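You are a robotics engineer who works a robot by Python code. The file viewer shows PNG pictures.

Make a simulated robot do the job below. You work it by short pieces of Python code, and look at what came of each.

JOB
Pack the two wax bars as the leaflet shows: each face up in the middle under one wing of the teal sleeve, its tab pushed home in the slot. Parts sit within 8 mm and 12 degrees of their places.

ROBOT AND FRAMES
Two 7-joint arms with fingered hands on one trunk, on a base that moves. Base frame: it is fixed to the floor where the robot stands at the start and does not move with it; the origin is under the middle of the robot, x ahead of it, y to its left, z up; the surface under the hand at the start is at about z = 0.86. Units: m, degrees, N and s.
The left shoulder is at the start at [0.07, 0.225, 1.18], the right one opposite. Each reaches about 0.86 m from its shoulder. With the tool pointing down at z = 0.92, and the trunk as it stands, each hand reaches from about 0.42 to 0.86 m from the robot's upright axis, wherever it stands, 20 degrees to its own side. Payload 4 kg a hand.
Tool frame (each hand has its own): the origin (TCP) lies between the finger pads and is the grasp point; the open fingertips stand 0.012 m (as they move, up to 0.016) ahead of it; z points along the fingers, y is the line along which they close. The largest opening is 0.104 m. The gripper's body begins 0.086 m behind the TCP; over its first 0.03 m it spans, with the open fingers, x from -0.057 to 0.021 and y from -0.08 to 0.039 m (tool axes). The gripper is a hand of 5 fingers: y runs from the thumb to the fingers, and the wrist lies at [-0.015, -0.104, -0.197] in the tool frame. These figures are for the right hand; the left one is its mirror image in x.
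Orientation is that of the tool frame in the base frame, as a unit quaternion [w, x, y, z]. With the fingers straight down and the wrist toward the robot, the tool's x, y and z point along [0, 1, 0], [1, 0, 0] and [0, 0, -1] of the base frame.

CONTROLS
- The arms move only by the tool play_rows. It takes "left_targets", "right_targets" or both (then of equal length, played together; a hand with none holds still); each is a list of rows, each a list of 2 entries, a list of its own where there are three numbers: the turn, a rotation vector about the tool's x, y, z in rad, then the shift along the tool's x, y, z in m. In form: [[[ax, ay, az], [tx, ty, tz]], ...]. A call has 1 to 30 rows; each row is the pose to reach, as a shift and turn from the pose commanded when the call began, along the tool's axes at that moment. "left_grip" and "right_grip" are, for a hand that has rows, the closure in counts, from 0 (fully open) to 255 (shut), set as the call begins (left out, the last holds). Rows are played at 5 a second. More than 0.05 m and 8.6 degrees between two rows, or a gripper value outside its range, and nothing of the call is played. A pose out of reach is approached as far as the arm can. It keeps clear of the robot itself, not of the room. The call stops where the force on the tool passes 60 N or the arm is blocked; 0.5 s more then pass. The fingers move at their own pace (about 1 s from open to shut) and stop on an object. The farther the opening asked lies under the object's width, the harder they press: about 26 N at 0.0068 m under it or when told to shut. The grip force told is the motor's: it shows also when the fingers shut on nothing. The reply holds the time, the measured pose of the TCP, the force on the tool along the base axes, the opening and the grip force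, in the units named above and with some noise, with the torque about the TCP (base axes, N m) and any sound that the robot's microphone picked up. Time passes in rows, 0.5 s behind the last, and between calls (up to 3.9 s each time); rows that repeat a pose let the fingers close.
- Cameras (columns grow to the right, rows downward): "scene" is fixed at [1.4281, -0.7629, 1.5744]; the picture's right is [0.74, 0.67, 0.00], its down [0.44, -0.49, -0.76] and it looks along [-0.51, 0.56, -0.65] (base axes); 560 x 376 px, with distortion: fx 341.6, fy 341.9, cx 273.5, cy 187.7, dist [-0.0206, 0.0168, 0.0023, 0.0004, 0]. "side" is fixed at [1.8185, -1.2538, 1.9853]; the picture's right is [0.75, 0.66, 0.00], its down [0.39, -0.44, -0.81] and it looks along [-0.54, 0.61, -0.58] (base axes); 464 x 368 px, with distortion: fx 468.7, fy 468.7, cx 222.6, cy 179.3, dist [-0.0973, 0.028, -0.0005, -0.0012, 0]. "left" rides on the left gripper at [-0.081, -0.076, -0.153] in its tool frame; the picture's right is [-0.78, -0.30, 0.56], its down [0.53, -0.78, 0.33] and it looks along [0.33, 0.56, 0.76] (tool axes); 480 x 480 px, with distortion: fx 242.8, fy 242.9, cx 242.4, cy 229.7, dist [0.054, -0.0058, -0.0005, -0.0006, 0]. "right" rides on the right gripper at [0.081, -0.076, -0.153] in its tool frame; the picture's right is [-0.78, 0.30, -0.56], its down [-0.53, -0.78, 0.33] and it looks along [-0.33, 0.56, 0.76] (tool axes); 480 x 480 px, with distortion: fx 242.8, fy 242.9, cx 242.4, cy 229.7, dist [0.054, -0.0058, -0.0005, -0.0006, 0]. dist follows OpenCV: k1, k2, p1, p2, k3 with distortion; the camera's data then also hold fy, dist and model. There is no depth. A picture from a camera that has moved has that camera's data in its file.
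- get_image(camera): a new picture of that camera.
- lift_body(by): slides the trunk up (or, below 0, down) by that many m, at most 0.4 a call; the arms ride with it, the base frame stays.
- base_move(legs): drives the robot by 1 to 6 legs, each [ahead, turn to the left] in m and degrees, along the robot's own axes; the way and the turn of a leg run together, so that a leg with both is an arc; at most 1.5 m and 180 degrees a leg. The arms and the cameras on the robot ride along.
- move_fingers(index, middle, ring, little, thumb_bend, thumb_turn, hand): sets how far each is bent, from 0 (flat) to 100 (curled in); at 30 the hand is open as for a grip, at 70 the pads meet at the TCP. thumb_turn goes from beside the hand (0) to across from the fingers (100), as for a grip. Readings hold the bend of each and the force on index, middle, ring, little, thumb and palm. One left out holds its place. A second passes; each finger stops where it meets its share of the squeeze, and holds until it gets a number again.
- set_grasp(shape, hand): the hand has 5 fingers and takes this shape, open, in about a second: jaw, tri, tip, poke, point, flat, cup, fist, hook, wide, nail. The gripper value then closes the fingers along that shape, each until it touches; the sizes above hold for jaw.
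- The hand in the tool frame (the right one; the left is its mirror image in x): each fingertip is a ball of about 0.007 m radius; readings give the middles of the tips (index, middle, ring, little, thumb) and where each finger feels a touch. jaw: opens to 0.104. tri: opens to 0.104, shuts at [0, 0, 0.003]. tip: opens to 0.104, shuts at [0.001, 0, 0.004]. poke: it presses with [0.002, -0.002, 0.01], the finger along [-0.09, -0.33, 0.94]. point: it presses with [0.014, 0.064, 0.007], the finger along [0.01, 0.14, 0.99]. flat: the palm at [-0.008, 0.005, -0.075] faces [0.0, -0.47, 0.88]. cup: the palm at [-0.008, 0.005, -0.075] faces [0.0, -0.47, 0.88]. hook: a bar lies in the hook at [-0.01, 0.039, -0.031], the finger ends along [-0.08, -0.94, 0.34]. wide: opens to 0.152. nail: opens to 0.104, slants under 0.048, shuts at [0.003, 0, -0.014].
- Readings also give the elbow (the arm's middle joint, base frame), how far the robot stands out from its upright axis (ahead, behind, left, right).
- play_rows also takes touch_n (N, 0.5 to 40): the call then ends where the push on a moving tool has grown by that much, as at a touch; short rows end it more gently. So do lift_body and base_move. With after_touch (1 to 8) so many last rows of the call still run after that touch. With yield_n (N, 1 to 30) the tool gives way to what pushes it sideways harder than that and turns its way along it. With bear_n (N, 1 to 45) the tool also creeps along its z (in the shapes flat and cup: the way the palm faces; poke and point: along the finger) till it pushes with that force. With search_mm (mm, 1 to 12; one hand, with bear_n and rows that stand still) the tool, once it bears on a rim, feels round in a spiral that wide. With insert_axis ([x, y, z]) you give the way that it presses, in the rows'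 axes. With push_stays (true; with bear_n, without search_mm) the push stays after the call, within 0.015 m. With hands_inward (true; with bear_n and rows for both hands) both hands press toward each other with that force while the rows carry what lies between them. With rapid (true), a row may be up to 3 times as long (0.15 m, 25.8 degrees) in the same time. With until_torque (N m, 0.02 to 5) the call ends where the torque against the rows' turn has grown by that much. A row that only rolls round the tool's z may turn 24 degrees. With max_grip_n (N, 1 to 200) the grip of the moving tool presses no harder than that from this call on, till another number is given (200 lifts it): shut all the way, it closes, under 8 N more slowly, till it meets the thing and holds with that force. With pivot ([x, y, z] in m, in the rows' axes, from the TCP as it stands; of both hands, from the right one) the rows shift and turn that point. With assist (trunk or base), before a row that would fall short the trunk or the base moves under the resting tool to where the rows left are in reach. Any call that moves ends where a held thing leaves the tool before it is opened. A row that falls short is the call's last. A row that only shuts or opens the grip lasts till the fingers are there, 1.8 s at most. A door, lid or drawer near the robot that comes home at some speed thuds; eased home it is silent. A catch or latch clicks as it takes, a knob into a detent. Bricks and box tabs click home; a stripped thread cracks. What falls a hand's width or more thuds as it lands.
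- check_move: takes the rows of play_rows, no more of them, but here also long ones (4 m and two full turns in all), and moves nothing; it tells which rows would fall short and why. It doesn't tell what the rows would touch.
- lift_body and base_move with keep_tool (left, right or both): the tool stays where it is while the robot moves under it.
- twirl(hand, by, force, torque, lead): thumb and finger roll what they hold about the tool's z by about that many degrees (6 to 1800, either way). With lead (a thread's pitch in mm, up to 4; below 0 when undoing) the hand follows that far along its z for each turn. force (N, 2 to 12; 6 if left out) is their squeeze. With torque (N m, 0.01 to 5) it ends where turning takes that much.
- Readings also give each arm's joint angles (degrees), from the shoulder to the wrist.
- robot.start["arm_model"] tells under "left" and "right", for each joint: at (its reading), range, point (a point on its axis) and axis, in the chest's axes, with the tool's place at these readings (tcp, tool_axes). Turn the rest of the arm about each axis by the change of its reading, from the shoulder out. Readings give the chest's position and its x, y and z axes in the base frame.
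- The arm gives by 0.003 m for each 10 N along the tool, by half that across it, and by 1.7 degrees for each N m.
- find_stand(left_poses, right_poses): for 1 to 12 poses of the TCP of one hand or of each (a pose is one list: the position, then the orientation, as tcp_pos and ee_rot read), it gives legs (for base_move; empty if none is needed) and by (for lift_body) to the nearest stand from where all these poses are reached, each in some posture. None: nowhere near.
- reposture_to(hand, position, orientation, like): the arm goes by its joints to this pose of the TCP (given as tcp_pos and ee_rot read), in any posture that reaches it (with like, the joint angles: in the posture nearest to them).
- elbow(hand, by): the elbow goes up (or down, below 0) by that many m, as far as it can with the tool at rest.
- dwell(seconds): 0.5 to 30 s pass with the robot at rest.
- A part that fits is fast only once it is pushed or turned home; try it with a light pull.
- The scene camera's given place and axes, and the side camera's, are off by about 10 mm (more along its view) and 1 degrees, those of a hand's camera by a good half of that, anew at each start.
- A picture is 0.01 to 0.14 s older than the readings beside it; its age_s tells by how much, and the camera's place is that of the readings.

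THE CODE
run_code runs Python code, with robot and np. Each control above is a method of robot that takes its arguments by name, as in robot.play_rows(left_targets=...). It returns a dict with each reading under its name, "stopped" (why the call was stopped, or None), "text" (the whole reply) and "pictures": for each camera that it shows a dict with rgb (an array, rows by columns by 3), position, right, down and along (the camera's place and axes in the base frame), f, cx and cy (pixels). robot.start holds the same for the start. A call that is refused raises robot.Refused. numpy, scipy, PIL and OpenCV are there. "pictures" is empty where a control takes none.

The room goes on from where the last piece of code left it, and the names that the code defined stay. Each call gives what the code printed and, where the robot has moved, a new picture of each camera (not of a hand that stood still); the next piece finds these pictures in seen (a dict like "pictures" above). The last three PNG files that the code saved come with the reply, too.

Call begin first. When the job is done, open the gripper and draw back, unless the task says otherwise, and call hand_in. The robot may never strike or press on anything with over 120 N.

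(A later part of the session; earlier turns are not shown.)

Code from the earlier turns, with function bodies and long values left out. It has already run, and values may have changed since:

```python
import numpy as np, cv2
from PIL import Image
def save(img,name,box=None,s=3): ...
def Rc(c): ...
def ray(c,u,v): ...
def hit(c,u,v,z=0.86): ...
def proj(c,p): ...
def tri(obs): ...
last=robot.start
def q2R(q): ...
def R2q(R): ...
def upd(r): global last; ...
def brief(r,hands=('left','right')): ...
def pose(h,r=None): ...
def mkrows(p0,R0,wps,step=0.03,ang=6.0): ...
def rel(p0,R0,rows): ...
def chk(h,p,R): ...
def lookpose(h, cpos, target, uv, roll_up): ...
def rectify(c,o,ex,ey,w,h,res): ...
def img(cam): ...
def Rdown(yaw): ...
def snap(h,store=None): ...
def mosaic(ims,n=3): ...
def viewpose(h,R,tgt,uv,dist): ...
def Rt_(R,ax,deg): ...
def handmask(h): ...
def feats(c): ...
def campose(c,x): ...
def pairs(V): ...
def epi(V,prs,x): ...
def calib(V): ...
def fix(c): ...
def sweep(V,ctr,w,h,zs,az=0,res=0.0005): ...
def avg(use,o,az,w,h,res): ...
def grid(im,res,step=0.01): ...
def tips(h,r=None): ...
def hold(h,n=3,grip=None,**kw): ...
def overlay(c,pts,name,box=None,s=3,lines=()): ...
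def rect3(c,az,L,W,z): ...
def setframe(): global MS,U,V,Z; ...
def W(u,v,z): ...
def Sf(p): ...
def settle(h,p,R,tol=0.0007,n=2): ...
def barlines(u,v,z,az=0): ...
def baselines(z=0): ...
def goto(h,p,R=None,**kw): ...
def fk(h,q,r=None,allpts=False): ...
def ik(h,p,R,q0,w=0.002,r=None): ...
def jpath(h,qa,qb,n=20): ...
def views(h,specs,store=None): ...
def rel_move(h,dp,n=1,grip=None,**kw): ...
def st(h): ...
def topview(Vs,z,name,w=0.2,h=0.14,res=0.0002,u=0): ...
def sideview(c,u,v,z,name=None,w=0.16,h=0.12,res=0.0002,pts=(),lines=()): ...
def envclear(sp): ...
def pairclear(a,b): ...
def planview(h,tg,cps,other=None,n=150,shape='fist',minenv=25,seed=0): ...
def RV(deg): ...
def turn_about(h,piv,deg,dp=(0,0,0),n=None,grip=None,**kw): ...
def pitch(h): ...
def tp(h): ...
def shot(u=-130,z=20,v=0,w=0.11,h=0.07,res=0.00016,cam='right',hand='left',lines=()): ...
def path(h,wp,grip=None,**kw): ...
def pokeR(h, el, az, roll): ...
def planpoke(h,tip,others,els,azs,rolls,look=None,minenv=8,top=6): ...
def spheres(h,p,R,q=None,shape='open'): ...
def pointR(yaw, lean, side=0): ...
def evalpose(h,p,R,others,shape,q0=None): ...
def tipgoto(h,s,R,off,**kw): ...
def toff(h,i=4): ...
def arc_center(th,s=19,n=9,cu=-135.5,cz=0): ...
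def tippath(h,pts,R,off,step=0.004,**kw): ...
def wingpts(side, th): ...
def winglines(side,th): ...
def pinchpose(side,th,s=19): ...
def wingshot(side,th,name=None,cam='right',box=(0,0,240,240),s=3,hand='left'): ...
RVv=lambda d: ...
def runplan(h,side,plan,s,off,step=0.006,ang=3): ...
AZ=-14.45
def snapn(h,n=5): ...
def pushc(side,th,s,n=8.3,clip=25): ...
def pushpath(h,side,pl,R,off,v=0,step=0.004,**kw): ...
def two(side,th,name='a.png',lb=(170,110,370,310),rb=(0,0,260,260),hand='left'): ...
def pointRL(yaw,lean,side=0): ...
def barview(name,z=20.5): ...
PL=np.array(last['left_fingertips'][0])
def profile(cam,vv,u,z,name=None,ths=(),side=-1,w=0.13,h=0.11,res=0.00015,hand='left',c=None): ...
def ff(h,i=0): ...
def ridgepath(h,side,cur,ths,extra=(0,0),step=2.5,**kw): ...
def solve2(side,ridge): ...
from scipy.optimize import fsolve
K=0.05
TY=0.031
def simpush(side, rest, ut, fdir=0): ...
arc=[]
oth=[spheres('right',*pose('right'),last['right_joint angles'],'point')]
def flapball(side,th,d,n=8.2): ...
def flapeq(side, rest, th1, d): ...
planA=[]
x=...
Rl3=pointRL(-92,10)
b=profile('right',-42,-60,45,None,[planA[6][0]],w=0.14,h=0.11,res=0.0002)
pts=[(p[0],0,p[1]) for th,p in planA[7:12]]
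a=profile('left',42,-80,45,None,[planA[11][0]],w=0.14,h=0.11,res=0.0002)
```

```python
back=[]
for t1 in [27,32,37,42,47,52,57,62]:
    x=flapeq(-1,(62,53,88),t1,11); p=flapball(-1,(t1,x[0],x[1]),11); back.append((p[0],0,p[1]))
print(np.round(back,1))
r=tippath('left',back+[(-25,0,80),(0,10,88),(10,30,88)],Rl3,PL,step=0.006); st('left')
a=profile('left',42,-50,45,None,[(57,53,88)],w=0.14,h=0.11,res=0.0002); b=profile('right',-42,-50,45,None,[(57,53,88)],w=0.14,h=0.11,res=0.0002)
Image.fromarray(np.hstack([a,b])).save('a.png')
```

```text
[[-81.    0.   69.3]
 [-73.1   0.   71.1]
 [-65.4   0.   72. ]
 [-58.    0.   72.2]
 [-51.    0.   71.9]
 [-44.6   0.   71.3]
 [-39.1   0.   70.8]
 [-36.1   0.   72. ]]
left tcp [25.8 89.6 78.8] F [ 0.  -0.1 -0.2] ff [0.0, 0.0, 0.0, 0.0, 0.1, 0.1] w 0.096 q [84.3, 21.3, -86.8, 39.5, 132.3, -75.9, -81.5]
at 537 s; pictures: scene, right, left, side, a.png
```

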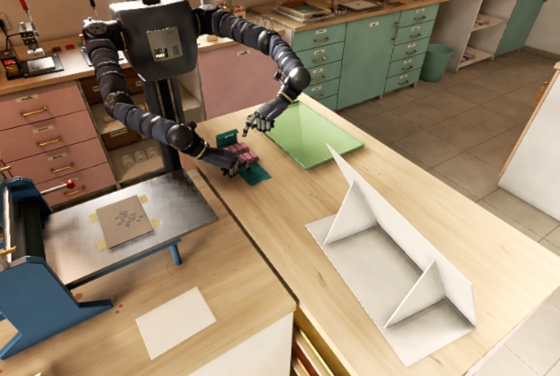

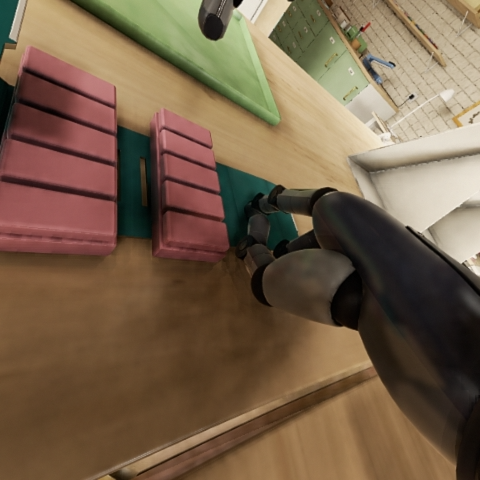

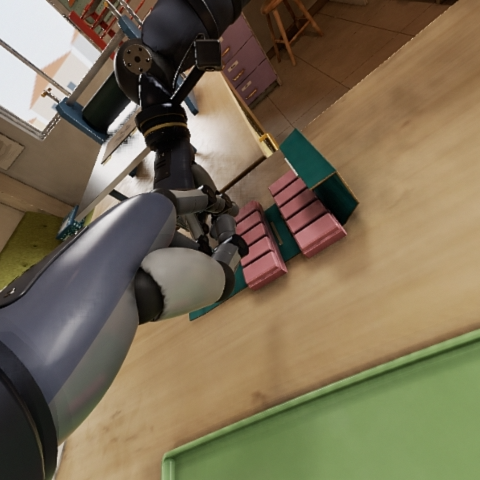

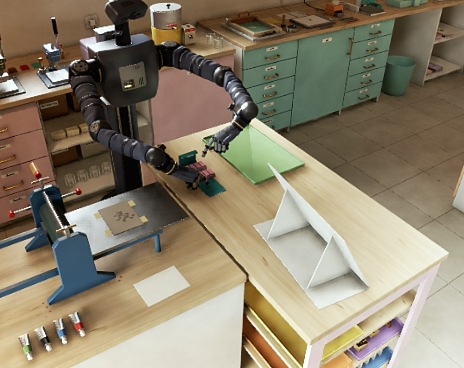

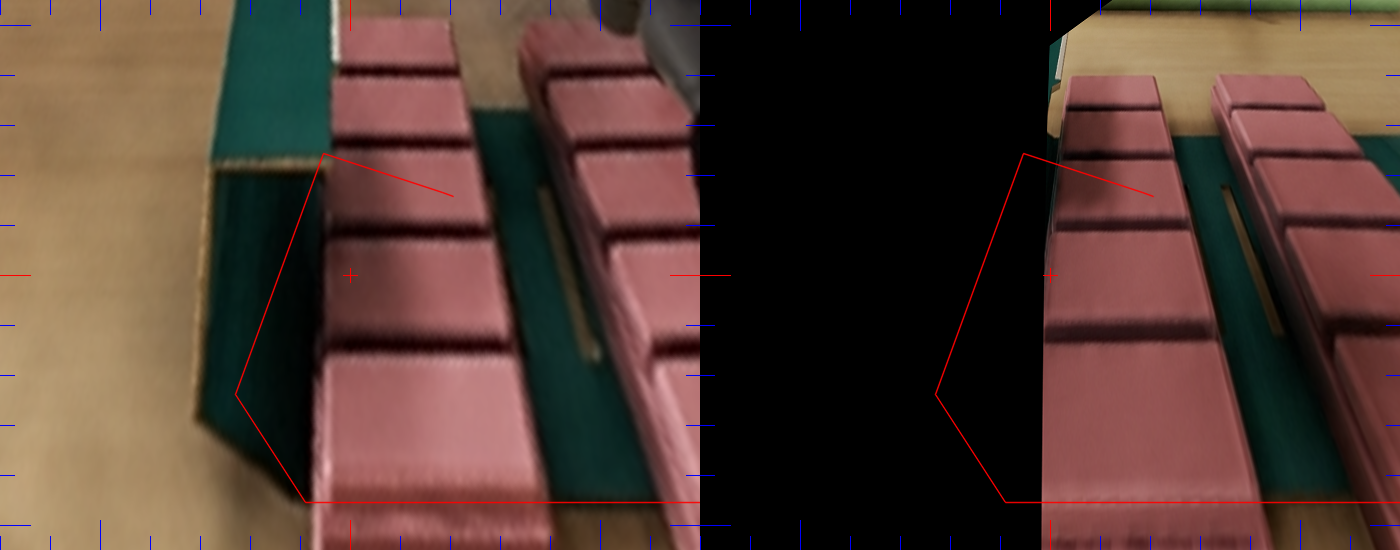

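```python
oth=[spheres('right',*pose('right'),last['right_joint angles'],'point')]
for s in [(-50,0,90),(-100,0,85),(-100,0,17),(-68,0,24)]:
    print(s,[np.round(a) for a in evalpose('left',W(*s)-Rl3@PL,Rl3,oth,'point')])
print((Sf(tips('left'))-Sf(tips('left')[0])).round())
r=tippath('left',[(-20,5,92),(-95,0,90),(-102,0,75),(-102,0,30)],Rl3,PL,step=0.015); st('left')
r=tippath('left',[(-98,0,18),(-92,0,16)],Rl3,PL,step=0.005); st('left'); print(Sf(tips('left')[0]).round(1))
pts=[]
for t1 in range(42,88,4):
    q=wingpts(-1,(t1,55,89))[1]; pts.append((q[0]-8.3,0,q[1]-1))
r=tippath('left',pts,Rl3,PL,step=0.003); st('left'); toff('left',0); print(Sf(tips('left')[0]).round(1))
a=profile('left',42,-50,45,None,[(86,55,89)],w=0.14,h=0.11,res=0.0002); b=profile('right',-42,-50,45,None,[(86,55,89)],w=0.14,h=0.11,res=0.0002)
Image.fromarray(np.hstack([a,b])).save('a.png')
```

```text
(-50, 0, 90) [array([ 84.,  32., -89.,  67., 129., -64., -69.]), np.float64(0.0), np.float64(0.0), np.int64(75), np.int64(94), np.int64(35)]
(-100, 0, 85) [array([ 84.,  39., -91.,  83., 127., -57., -62.]), np.float64(0.0), np.float64(0.0), np.int64(70), np.int64(103), np.int64(37)]
(-100, 0, 17) [array([ 78.,  37., -92.,  79., 126., -53., -68.]), np.float64(0.0), np.float64(0.0), np.int64(2), np.int64(121), np.int64(38)]
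(-68, 0, 24) [array([ 78.,  33., -90.,  70., 128., -58., -72.]), np.float64(0.0), np.float64(0.0), np.int64(9), np.int64(98), np.int64(36)]
[[ 0.  0.  0.]
 [26. 78. 43.]
 [42. 80. 49.]
 [54. 82. 53.]
 [-2. 37. 20.]]
left tcp [-83.6  60.   24.4] F [1.4 0.3 8.1] ff [0.0, 7.5, 0.1, 0.1, 0.0, 0.0] w 0.096 q [79.2, 38.4, -92.1, 80.4, 126.6, -53.5, -67.6]
left tcp [-75.7  60.4   4. ] F [-0.8  1.9  0.9] ff [0.7, 1.6, 0.0, 0.1, 0.0, 0.1] w 0.0003 q [78.7, 36.2, -93.8, 76.7, 128.0, -53.7, -70.3]
[-92.4  -1.6  14.7]
left tcp [-52.9  60.1  13.7] F [-1.6  1.1  2. ] ff [2.2, 1.7, 0.0, 0.1, 0.0, 0.1] w 0.096 q [78.6, 33.1, -91.5, 69.8, 129.3, -57.6, -72.8]
   contact [-61.7   3.8  26.9] rel tip [4.2 1.4 3. ]
[-65.9   2.4  24. ]
at 545 s; pictures: scene, right, left, side, a.png
```

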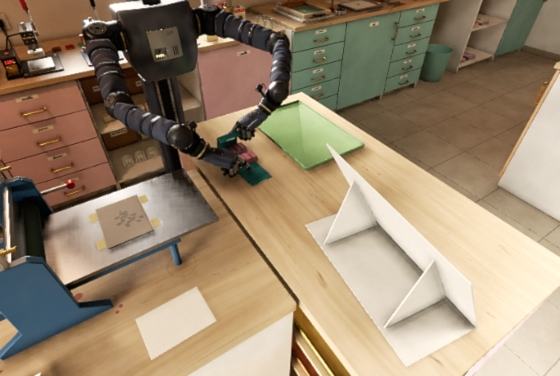

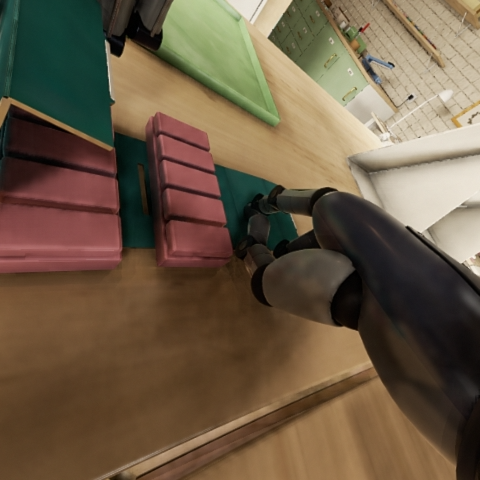

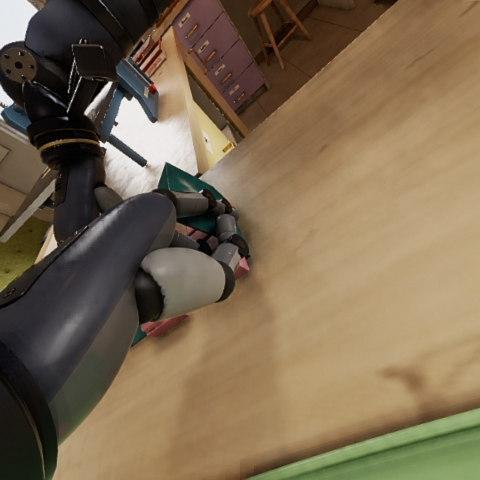

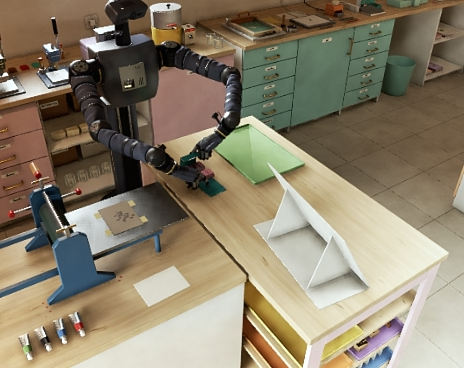

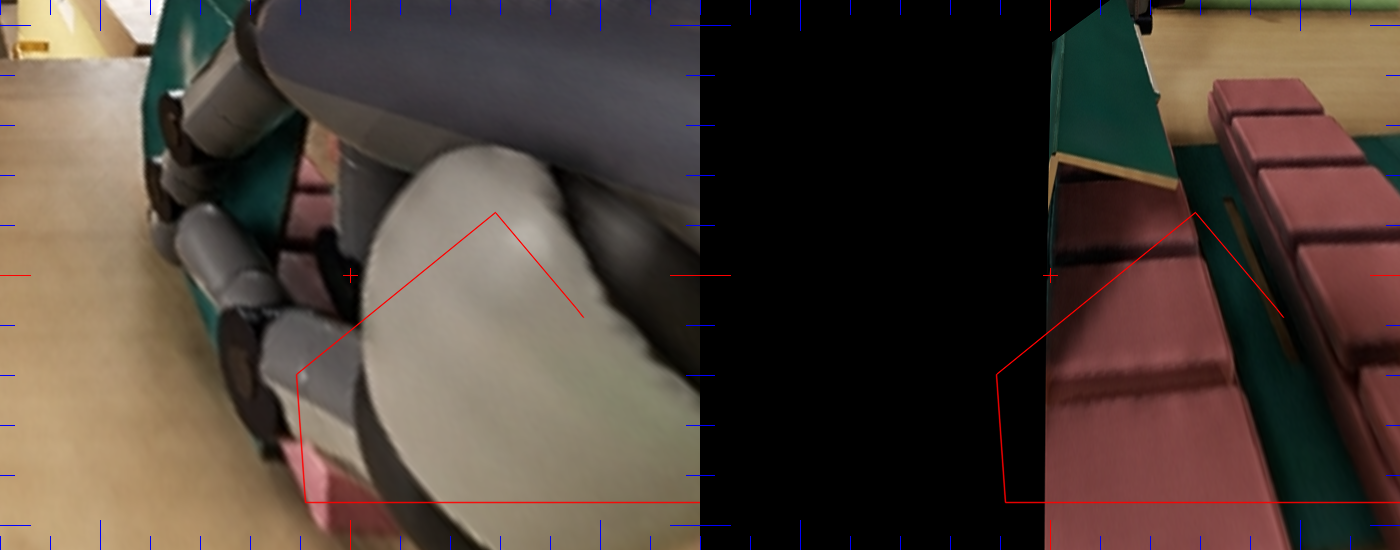

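```python
toff('left',1)
r=rel_move('left',[0,16,0],5); st('left'); toff('left',0); toff('left',1)
cr=snap('right'); Image.fromarray(cr['rgb'][:300,:300]).resize((900,900),Image.LANCZOS).save('r.png')
```

```text
contact [-44.   35.3  74.4] rel tip [ -0.8 -41.2   5.1]
left tcp [-53.5  74.9  13.7] F [-1.3 -0.6  0.2] ff [1.0, 0.1, 0.1, 0.0, 0.0, 0.0] w 0.0 q [78.5, 34.7, -91.0, 69.9, 129.0, -58.8, -73.5]
   contact [-63.3  14.1  26.4] rel tip [7.6 0.6 1.4]
at 547 s; pictures: scene, right, left, side, r.png
```

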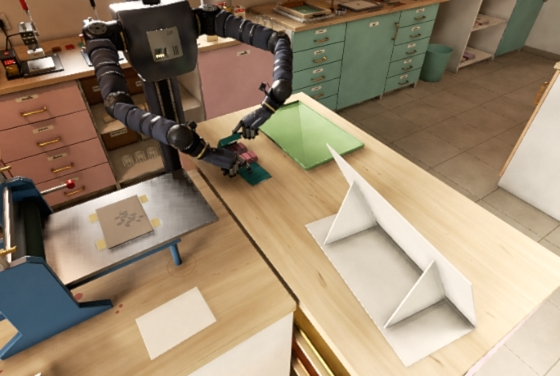

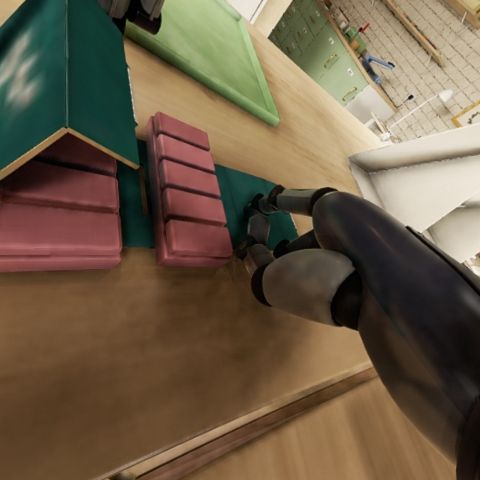

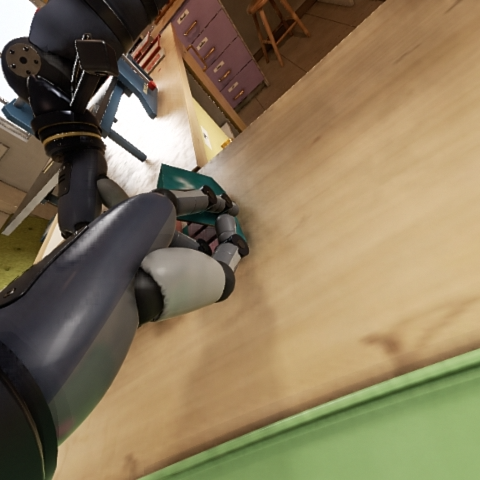

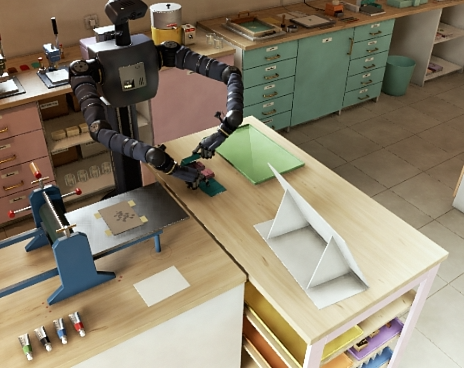

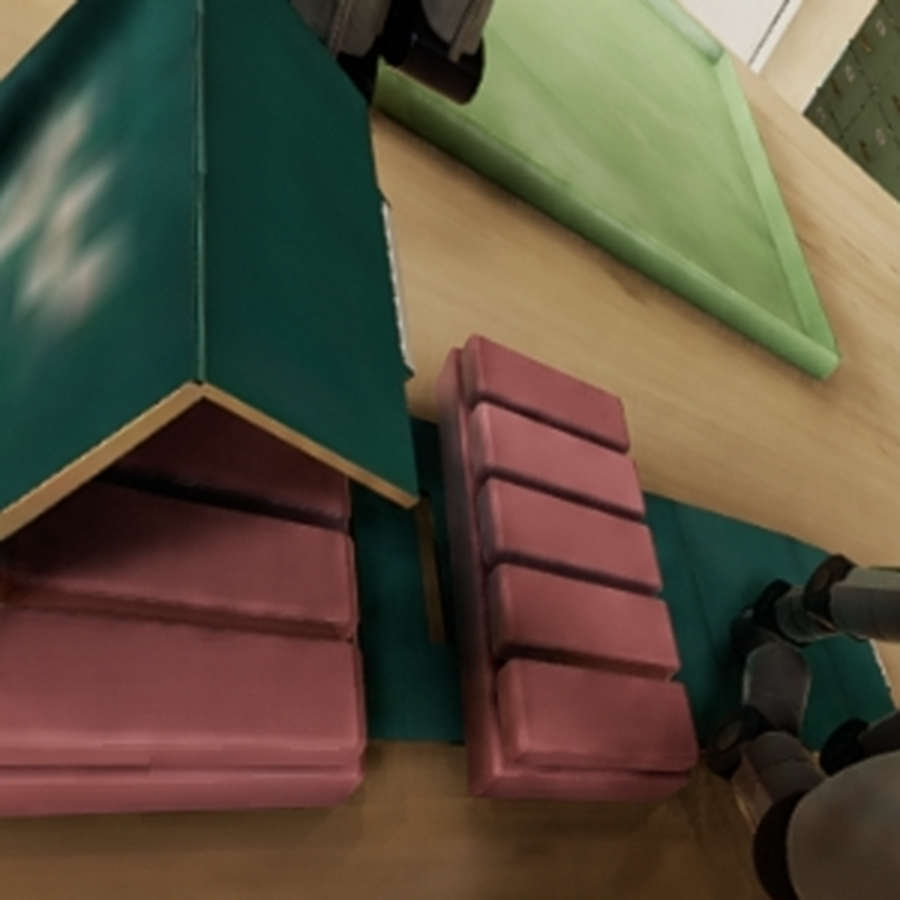

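```python
r=tippath('left',[(-76,18,24),(-86,22,24),(-94,35,28),(-94,60,50),(-85,70,90),(-20,60,92),(10,45,88)],Rl3,PL,step=0.012); st('left')
cl=snap('left'); cr=snap('right')
a=grid(avg([fix(cr)],W(0,0,0),AZ,0.24,0.14,0.00025),0.00025); b=grid(avg([fix(cl)],W(0,0,0),AZ,0.24,0.14,0.00025),0.00025)
Image.fromarray(np.vstack([a,b])).save('t.png')
```

```text
left tcp [ 28.6 105.   77.1] F [-0.2  1.  -0.9] ff [0.0, 0.1, 0.0, 0.0, 0.0, 0.0] w 0.0959 q [84.8, 21.5, -87.9, 36.8, 133.6, -78.1, -83.5]
at 551 s; pictures: scene, right, left, side, t.png
```

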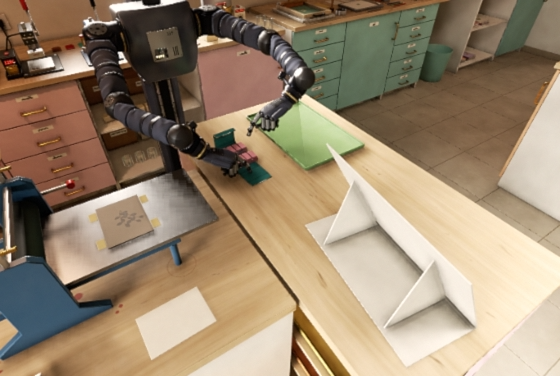

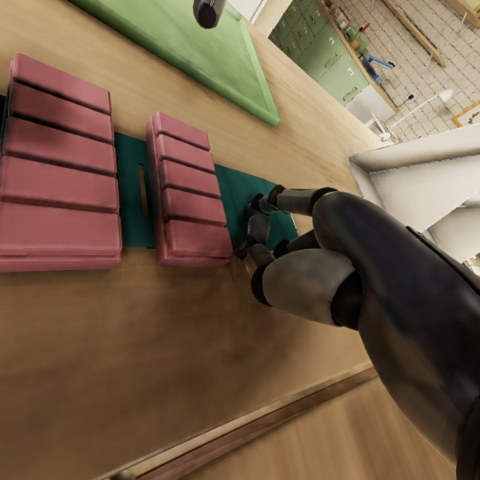

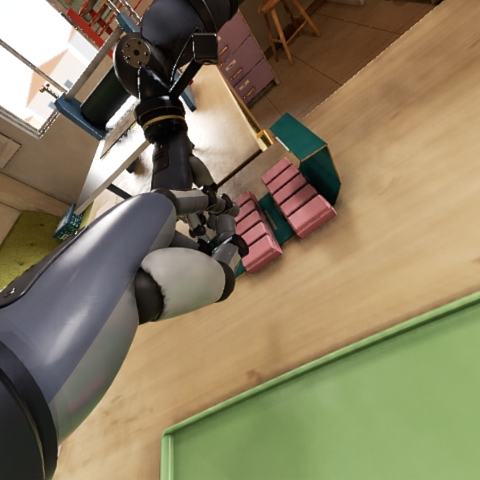

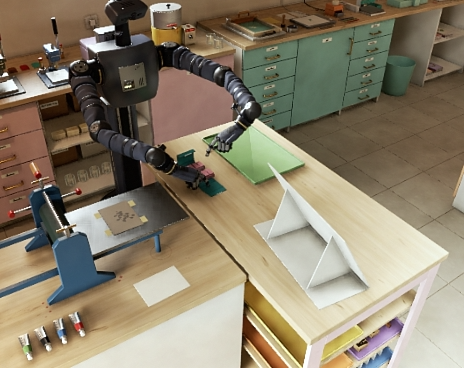

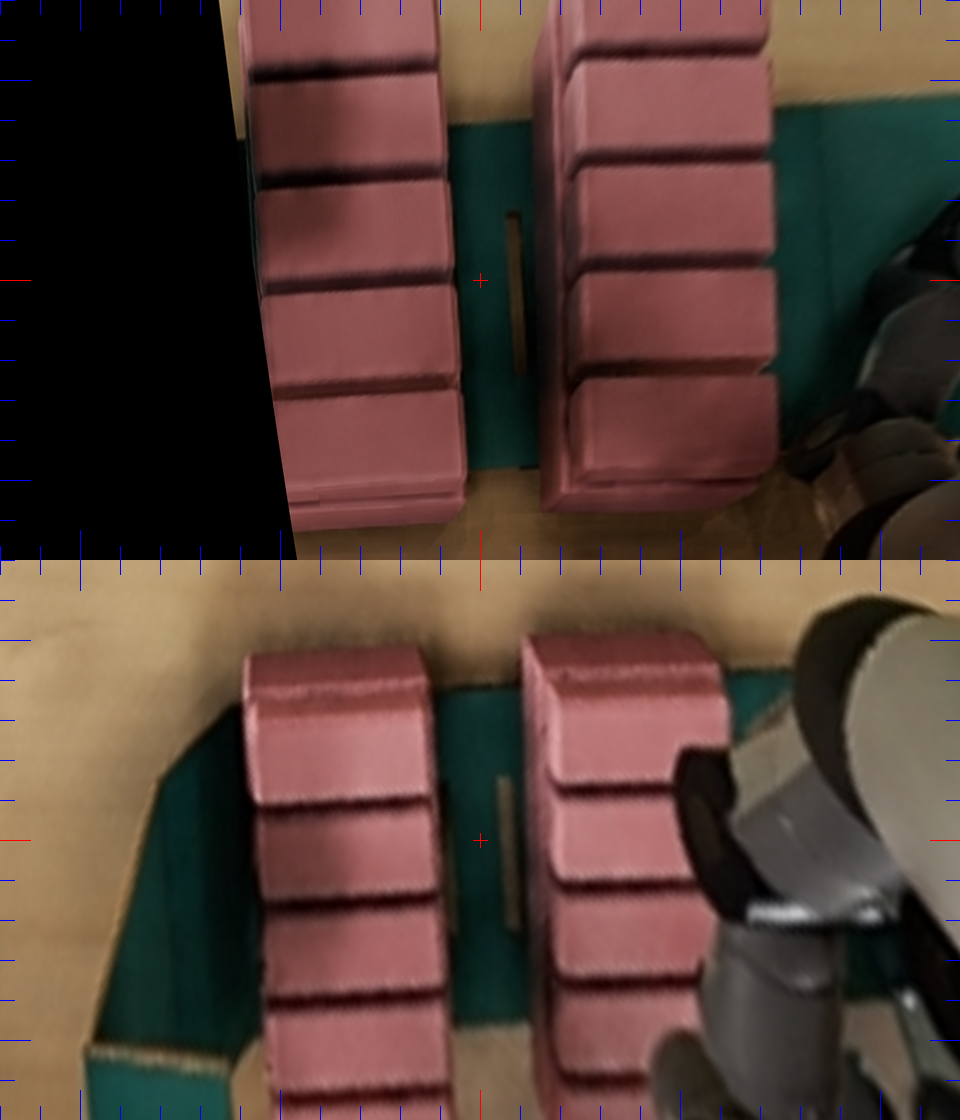

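```python
O=W(0.2,-3.9,0); AZ=-11.0; setframe(); RS=Rdown(AZ)
a=grid(avg([fix(cr)],W(0,0,0),AZ,0.24,0.14,0.00025),0.00025); b=grid(avg([fix(cl)],W(0,0,0),AZ,0.24,0.14,0.00025),0.00025)
Image.fromarray(np.vstack([a,b])).save('t.png')
a=profile('left',42,-50,45,'a.png',[(45,55,89)],w=0.14,h=0.11,res=0.0002)
print(Sf(tips('right')[0]), Sf(O), O)
```

```text
[94.8098 -8.2969  4.7714] [0. 0. 0.] [ 0.6676 -0.1376  0.86  ]
at 551 s; pictures: t.png, a.png
```

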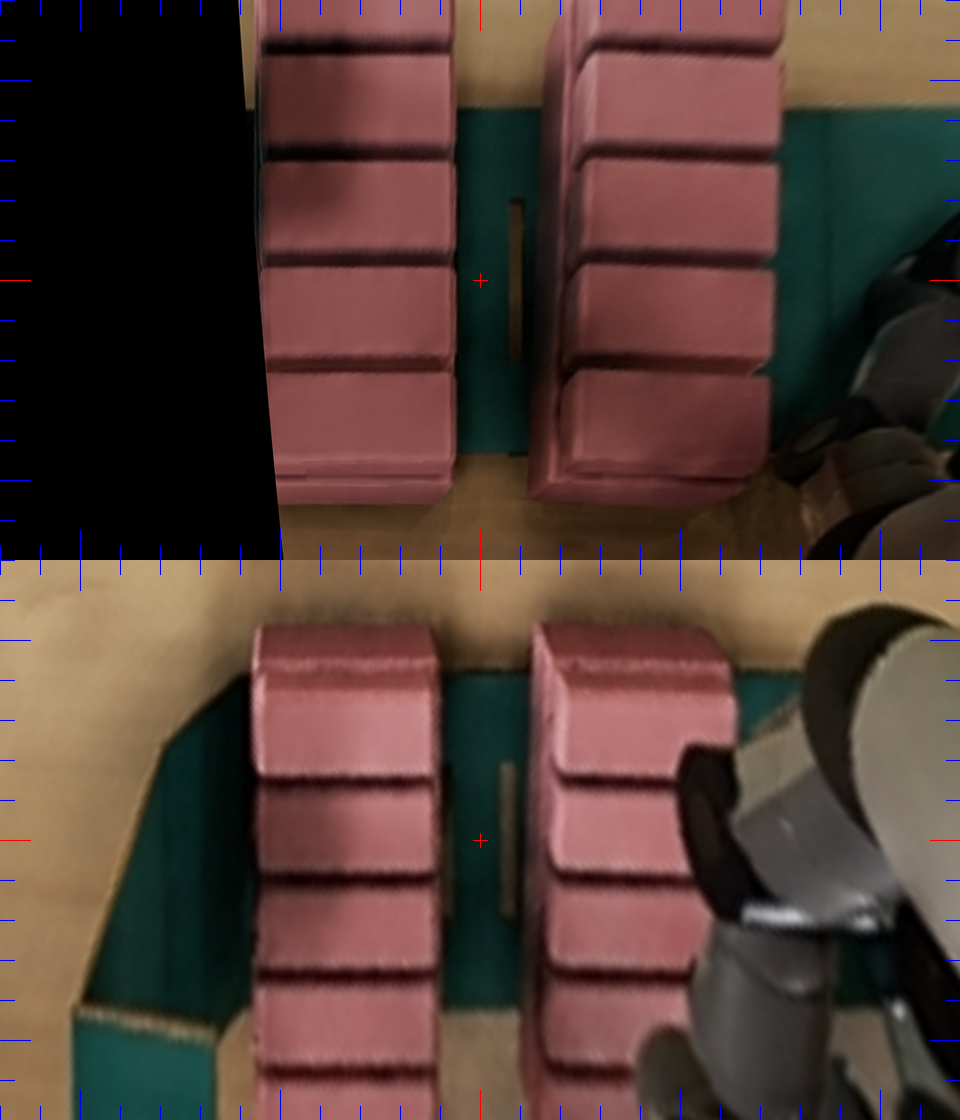

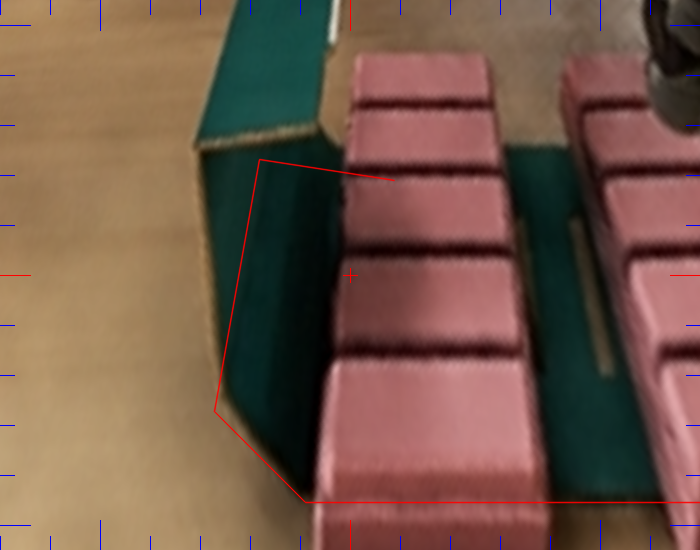

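```python
KC=0.05
def need(side,rest,th):
    T=np.clip(KC*np.radians(np.array(th[:2])-np.array(rest[:2])),-0.014,0.031); q=wingpts(side,th)/1000
    A=[]
    for i in range(2):
        r_=q[2]-q[i]; A.append([-side*r_[1],side*r_[0]])
    F=np.linalg.solve(np.array(A),T); return F
restN=(51,34,85)
pl=[(52,38),(54,44),(57,52),(60,60),(64,68),(69,75),(75,81),(80,86),(84,90),(86,92),(88,91),(90,90)]
for t in pl:
    th=(*t,85); F=need(-1,restN,th); q=wingpts(-1,th); print(t,'F',F.round(2),'ang',round(np.degrees(np.arctan2(-F[0],-F[1]))),'ridge',q[2].round(1),'tip',q[4].round(1))
Rl4=pointRL(-88,16)
oth=[spheres('right',*pose('right'),last['right_joint angles'],'point')]
for s in [(-80,0,80),(-40,0,65),(-8,0,31)]:
    print(s,[np.round(a) for a in evalpose('left',W(*s)-Rl4@PL,Rl4,oth,'point')])
r=tipgoto('left',(-60,10,92),Rl4,PL,step=0.02)
r=tipgoto('left',(-79,0,83),Rl4,PL,step=0.006); r=hold('left',3); st('left'); print(Sf(tips('left')[0]).round(1))
cl=fix(snap('left'))
a=profile('left',42,-70,55,None,[(51,34,85)],w=0.1,h=0.12,res=0.00016,c=cl)
b=overlay(cl,tips('left')[[0]],None,(160,140,310,290),5,winglines(-1,(51,34,85)))
Image.fromarray(np.hstack([a[:750],b[:750]])).save('a.png')
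```

```text
(52, 38) F [ 0.07 -0.25] ang -15 ridge [-74.8  71.2] tip [-47.5  73.5]
(54, 44) F [ 0.1  -0.54] ang -10 ridge [-67.   71.2] tip [-39.6  69.8]
(57, 52) F [ 0.04 -0.81] ang -3 ridge [-56.3  69.7] tip [-29.7  63. ]
(60, 60) F [-0.08 -1.02] ang 4 ridge [-46.2  66.3] tip [-21.4  54.7]
(64, 68) F [-0.24 -1.13] ang 12 ridge [-35.9  60.8] tip [-14.1  44.3]
(69, 75) F [-0.27 -0.95] ang 16 ridge [-26.7  53.7] tip [-8.7 33.1]
(75, 81) F [-0.2  -0.75] ang 15 ridge [-18.8  45.3] tip [-5.5 21.3]
(80, 86) F [-0.11 -0.65] ang 10 ridge [-13.7  37.3] tip [-4.8 11.4]
(84, 90) F [-0.02 -0.61] ang 2 ridge [-10.7  30.5] tip [-5.4  3.6]
(86, 92) F [ 0.02 -0.6 ] ang -2 ridge [-9.5 27. ] tip [-6.2 -0.2]
(88, 91) F [ 0.02 -0.6 ] ang -2 ridge [-8.6 26.2] tip [-5.7 -1.1]
(90, 90) F [ 0.  -0.6] ang 0 ridge [-7.7 25.3] tip [-5.3 -2. ]
(-80, 0, 80) [array([ 82.,  41., -91.,  83., 130., -48., -62.]), np.float64(0.0), np.float64(0.0), np.int64(62), np.int64(94), np.int64(34)]
(-40, 0, 65) [array([ 80.,  35., -89.,  70., 132., -53., -69.]), np.float64(0.0), np.float64(0.0), np.int64(47), np.int64(88), np.int64(32)]
(-8, 0, 31) [array([ 76.,  28., -87.,  56., 134., -57., -77.]), np.float64(0.0), np.float64(0.0), np.int64(13), np.int64(62), np.int64(30)]
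left tcp [-65.9  60.1  67.4] F [-0.3 -0.2  0.1] ff [0.0, 0.0, 0.0, 0.0, 0.0, 0.0] w 0.0959 q [81.7, 40.9, -90.8, 83.6, 130.0, -48.0, -62.5]
[-77.7  -0.7  84.8]
Traceback (most recent call last):
  File "code105", line 21, in <module>
    b=overlay(cl,tips('left')[[0]],None,(160,140,310,290),5,winglines(-1,(51,34,85)))
  File "code17", line 19, in overlay
    for q,uv in zip(pts,f(pts)):
                        ~^^^^^
  File "code17", line 17, in <lambda>
    f=lambda q:((proj(c,q)-o+0.5)*s-0.5)
                 ~~~~^^^^^
  File "code2", line 12, in proj
    r,_=cv2.projectPoints(q,np.zeros(3),np.zeros(3),K(c),np.array(c['dist'],float)); return r[:,0]
                                                    ~^^^
TypeError: 'float' object is not callable
at 555 s; pictures: scene, left, side
```

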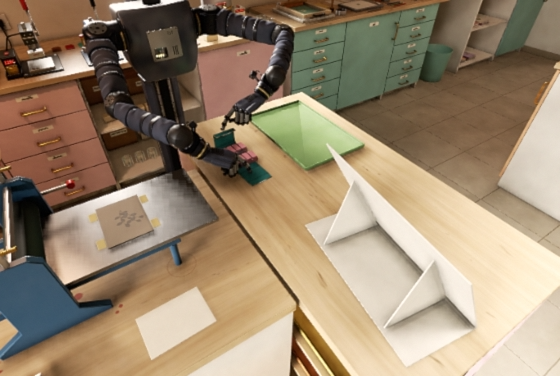

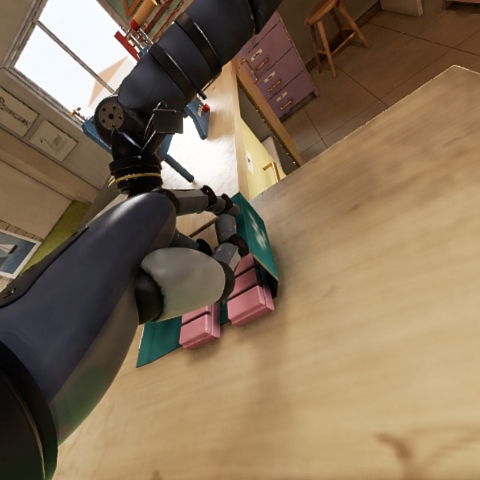

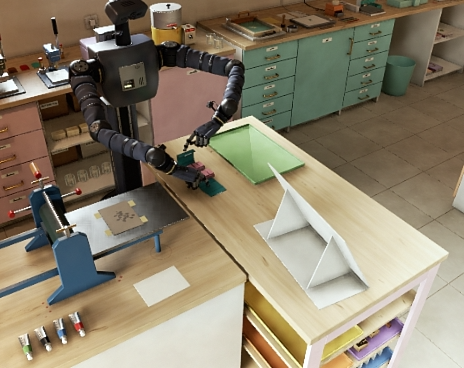

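```python
def K(c): return np.array([[c['f'],0,c['cx']],[0,c['fy'],c['cy']],[0,0,1.]])
def look2(side,th,u,z,name='a.png',box=(160,140,310,290),right=False):
    cl=fix(snap('left'))
    a=profile('left',42,u,z,None,[th],side=side,w=0.1,h=0.12,res=0.00016,c=cl)
    b=overlay(cl,tips('left')[[0]],None,box,5,winglines(side,th))
    ims_=[a[:749],b[:749]]
    if right: ims_.append(profile('right',-42,u,z,None,[th],side=side,w=0.1,h=0.12,res=0.00016)[:749])
    Image.fromarray(np.hstack(ims_)).save(name)
look2(-1,(51,34,85),-70,55)
```

```text
at 555 s; pictures: a.png
```

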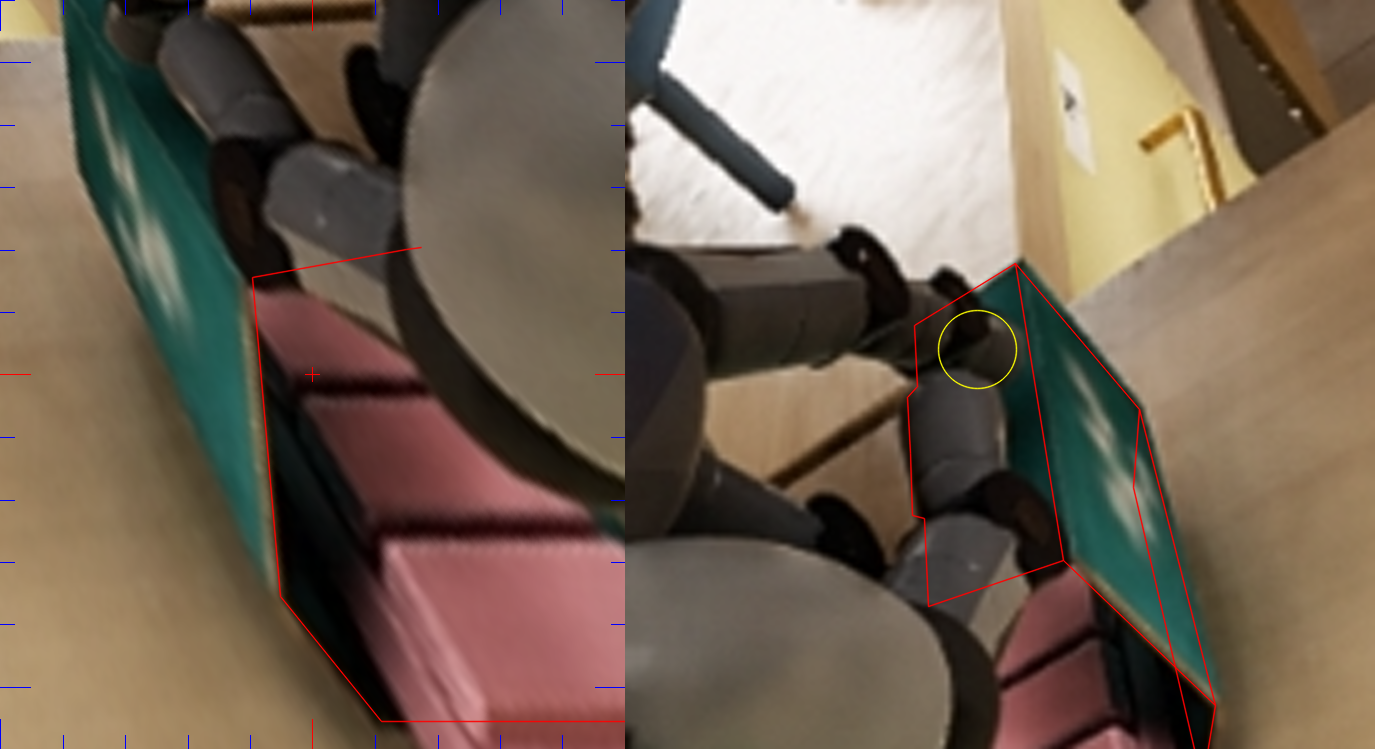

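```python
def ballpts(side,pl,du=0.5,dz=7.0,v=0):
    return [(wingpts(side,(*t,85))[2][0]-side*du,v,wingpts(side,(*t,85))[2][1]+dz) for t in pl]
r=tippath('left',[(-80,0,80),(-79.8,0,77)],Rl4,PL,step=0.002); st('left'); toff('left',0); print(Sf(tips('left')[0]).round(1))
r=tippath('left',ballpts(-1,[(50,40),(52,46),(55,54),(58,62)],dz=6.5),Rl4,PL,step=0.003); st('left'); toff('left',0); print(Sf(tips('left')[0]).round(1))
look2(-1,(58,62,85),-45,50,right=True)
```

```text
left tcp [-68.2  57.8  60.5] F [-0.5  0.4 -0.4] ff [0.3, 0.0, 0.0, 0.0, 0.1, 0.0] w 0.0003 q [81.4, 40.7, -91.2, 83.7, 129.4, -47.6, -61.7]
   contact [-79.9  -3.3  71.8] rel tip [ 0.2 -0.2 -5.2]
[-80.1  -3.1  77. ]
left tcp [-33.4  59.3  57.3] F [1.  0.1 0.5] ff [0.2, 0.0, 0.1, 0.0, 0.1, 0.0] w 0.096 q [80.1, 36.0, -89.7, 73.0, 132.4, -52.0, -68.1]
[-45.8  -0.8  74.5]
at 560 s; pictures: scene, left, side, a.png
```

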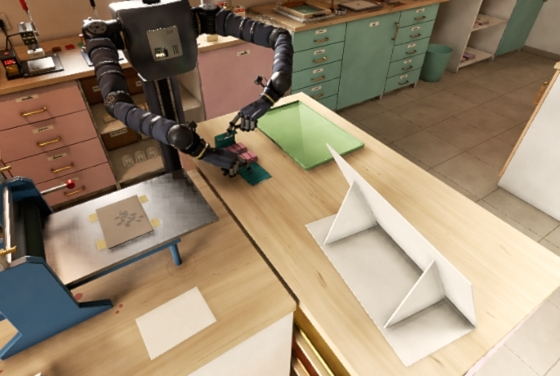

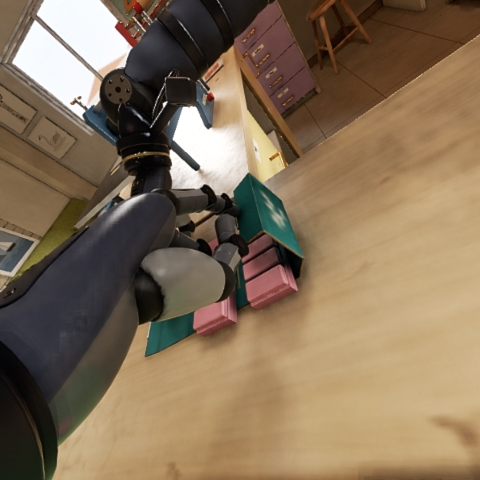

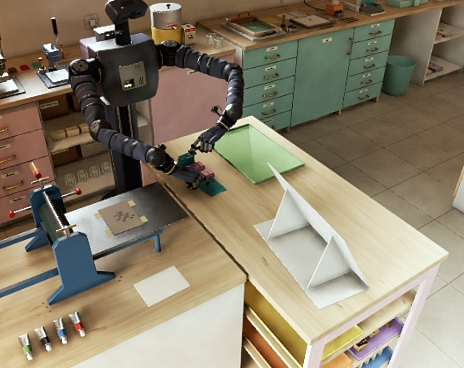

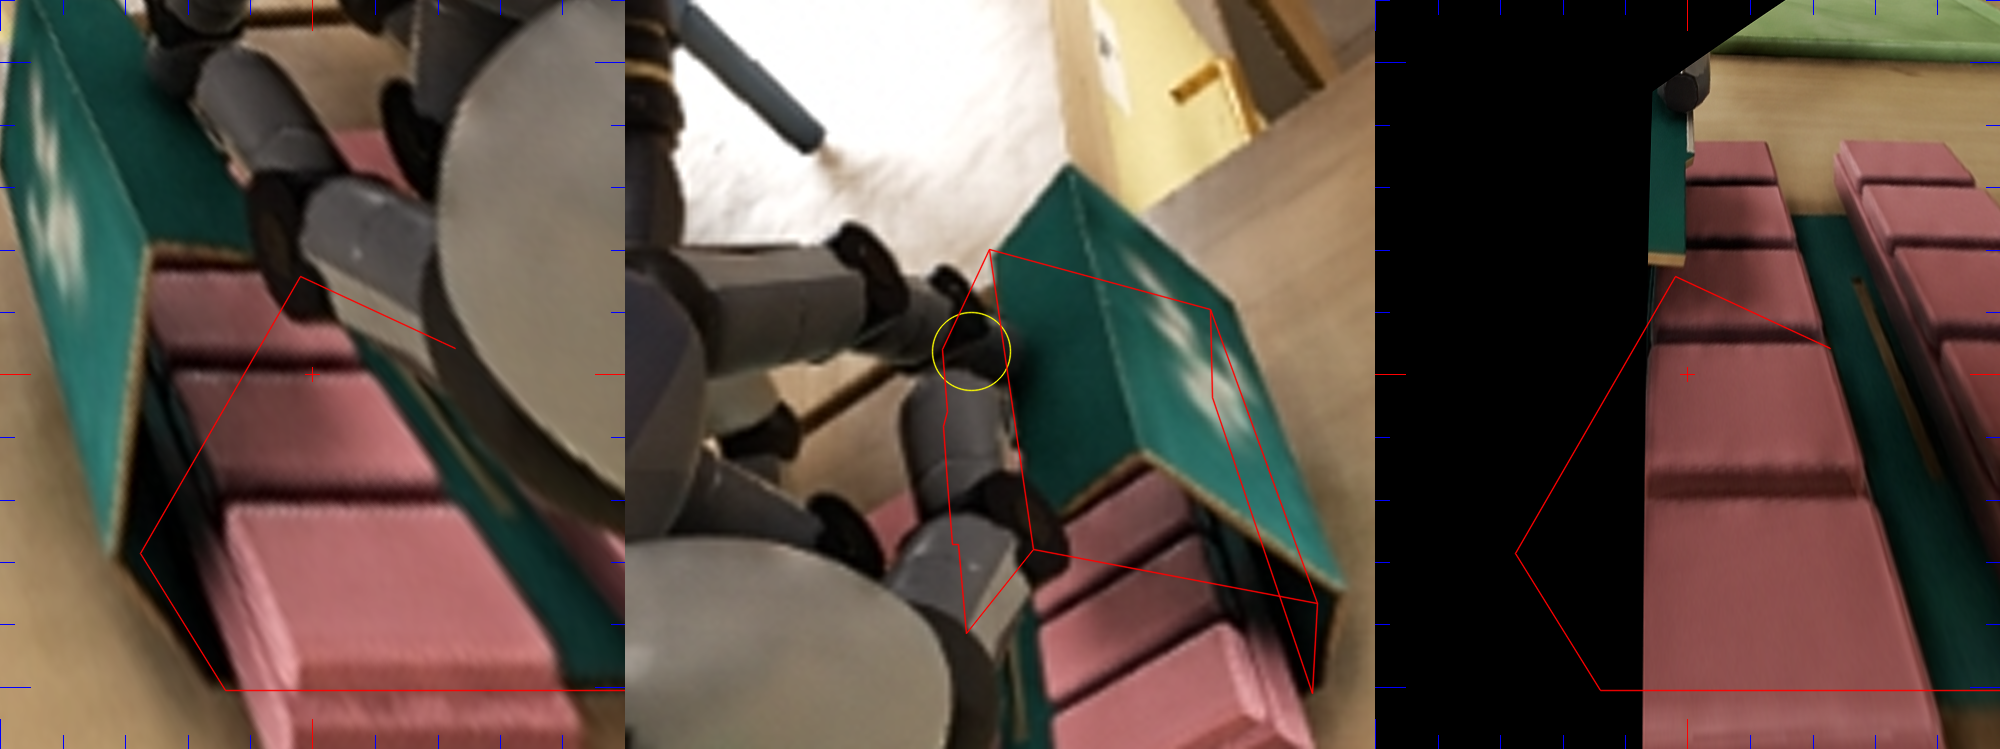

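```python
r=tippath('left',[(-46,0,85),(-50,10,100)],Rl4,PL,step=0.008)
print(last['left_fingertips'], [k for k in last if 'bend' in k or 'finger' in k])
print({k:last[k] for k in last if 'left' in k and ('bend' in k or 'finger' in k or 'shape' in k)})
r=upd(robot.move_fingers(middle=25,hand='left')); print(last['left_fingertips']); print({k:last[k] for k in last if 'left' in k and ('bend' in k or 'finger' in k or 'shape' in k)})
print((Sf(tips('left'))).round(1))
```

```text
[[-0.0141, 0.0622, 0.0001], [0.0089, -0.0076, -0.0563], [0.0251, -0.0085, -0.0626], [0.0366, -0.0093, -0.0674], [-0.0176, 0.031, -0.0265]] ['left_bend', 'left_finger forces', 'left_fingertips', 'right_bend', 'right_finger forces', 'right_fingertips']
{'left_shape': 'point', 'left_bend': [29.0, 100.0, 100.0, 100.0, 99.0, 87.0], 'left_finger forces': [0.0, 0.0, 0.0, 0.0, 0.1, 0.1], 'left_fingertips': [[-0.0141, 0.0622, 0.0001], [0.0089, -0.0076, -0.0563], [0.0251, -0.0085, -0.0626], [0.0366, -0.0093, -0.0674], [-0.0176, 0.031, -0.0265]]}
[[-0.0141, 0.0622, 0.0001], [0.0083, -0.0063, -0.0447], [0.0251, -0.0085, -0.0626], [0.0366, -0.0093, -0.0674], [-0.0176, 0.031, -0.0265]]
{'left_shape': 'fingers', 'left_bend': [29.0, 92.0, 100.0, 100.0, 99.0, 87.0], 'left_finger forces': [0.1, 0.1, 0.0, 0.1, 0.0, 0.1], 'left_fingertips': [[-0.0141, 0.0622, 0.0001], [0.0083, -0.0063, -0.0447], [0.0251, -0.0085, -0.0626], [0.0366, -0.0093, -0.0674], [-0.0176, 0.031, -0.0265]]}
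[[-50.9   9.5 100.8]
 [-31.4  88.4 125.3]
 [-14.8  95.9 141.9]
 [ -3.4  98.5 146.3]
 [-55.7  46.6 117.9]]
at 563 s; pictures: scene, right, left, side
```

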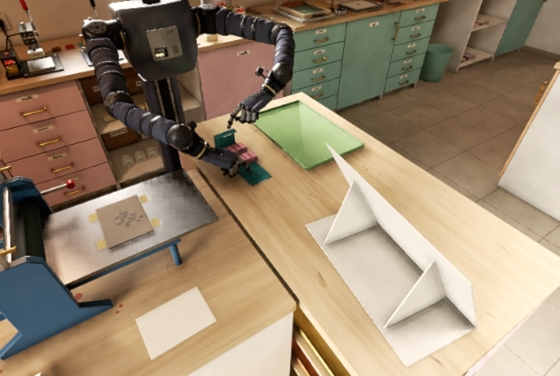

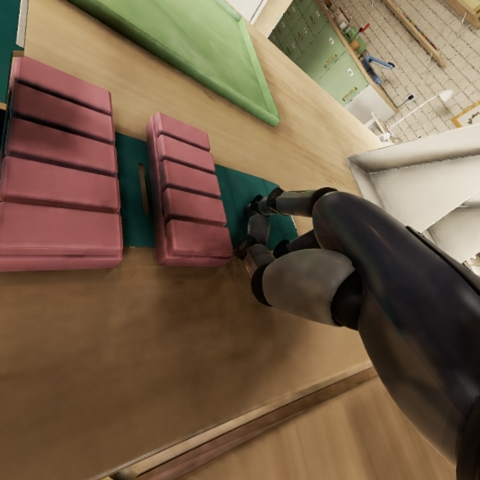

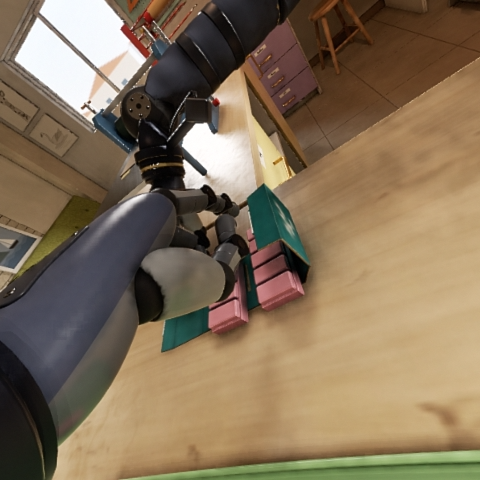

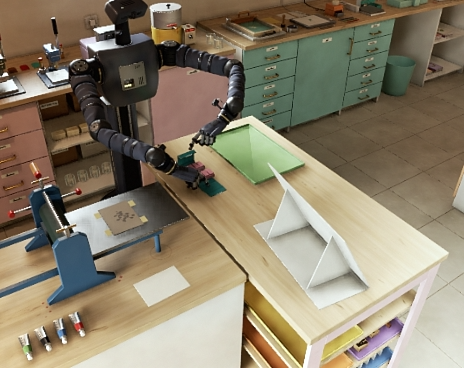

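```python
r=hold('left',1,max_grip_n=200)
for i in range(8):
    r=upd(robot.move_fingers(middle=29,hand='left')); print(last['left_bend'],last['left_fingertips'][:2],last['left_finger forces'])
    if abs(last['left_bend'][1]-29)<2: break
print((Sf(tips('left'))).round(1)); st('right')
```

```text
[29.0, 52.0, 100.0, 100.0, 99.0, 87.0] [[-0.0141, 0.0622, 0.0001], [0.0114, 0.035, -0.0047]] [0.0, 0.1, 0.0, 0.0, 0.0, 0.0]
[29.0, 30.0, 100.0, 100.0, 96.0, 95.0] [[-0.0141, 0.0622, 0.0001], [0.0109, 0.0586, 0.0028]] [0.0, 0.0, 0.1, 0.0, 0.0, 0.0]
[[-50.6   9.8 100.7]
 [-25.8  13.5  97. ]
 [-14.6  96.3 141.8]
 [ -3.2  98.8 146.2]
 [-55.5  46.9 117.8]]
right tcp [ 74.9 -65.2  -4.7] F [ 0.6 -0.3  7.7] ff [8.1, 0.0, 0.1, 0.0, 0.1, 0.0] w 0.0959 q [64.1, 10.0, -48.8, 41.4, 80.4, -58.2, -49.5]
at 566 s; pictures: scene, right, side
```

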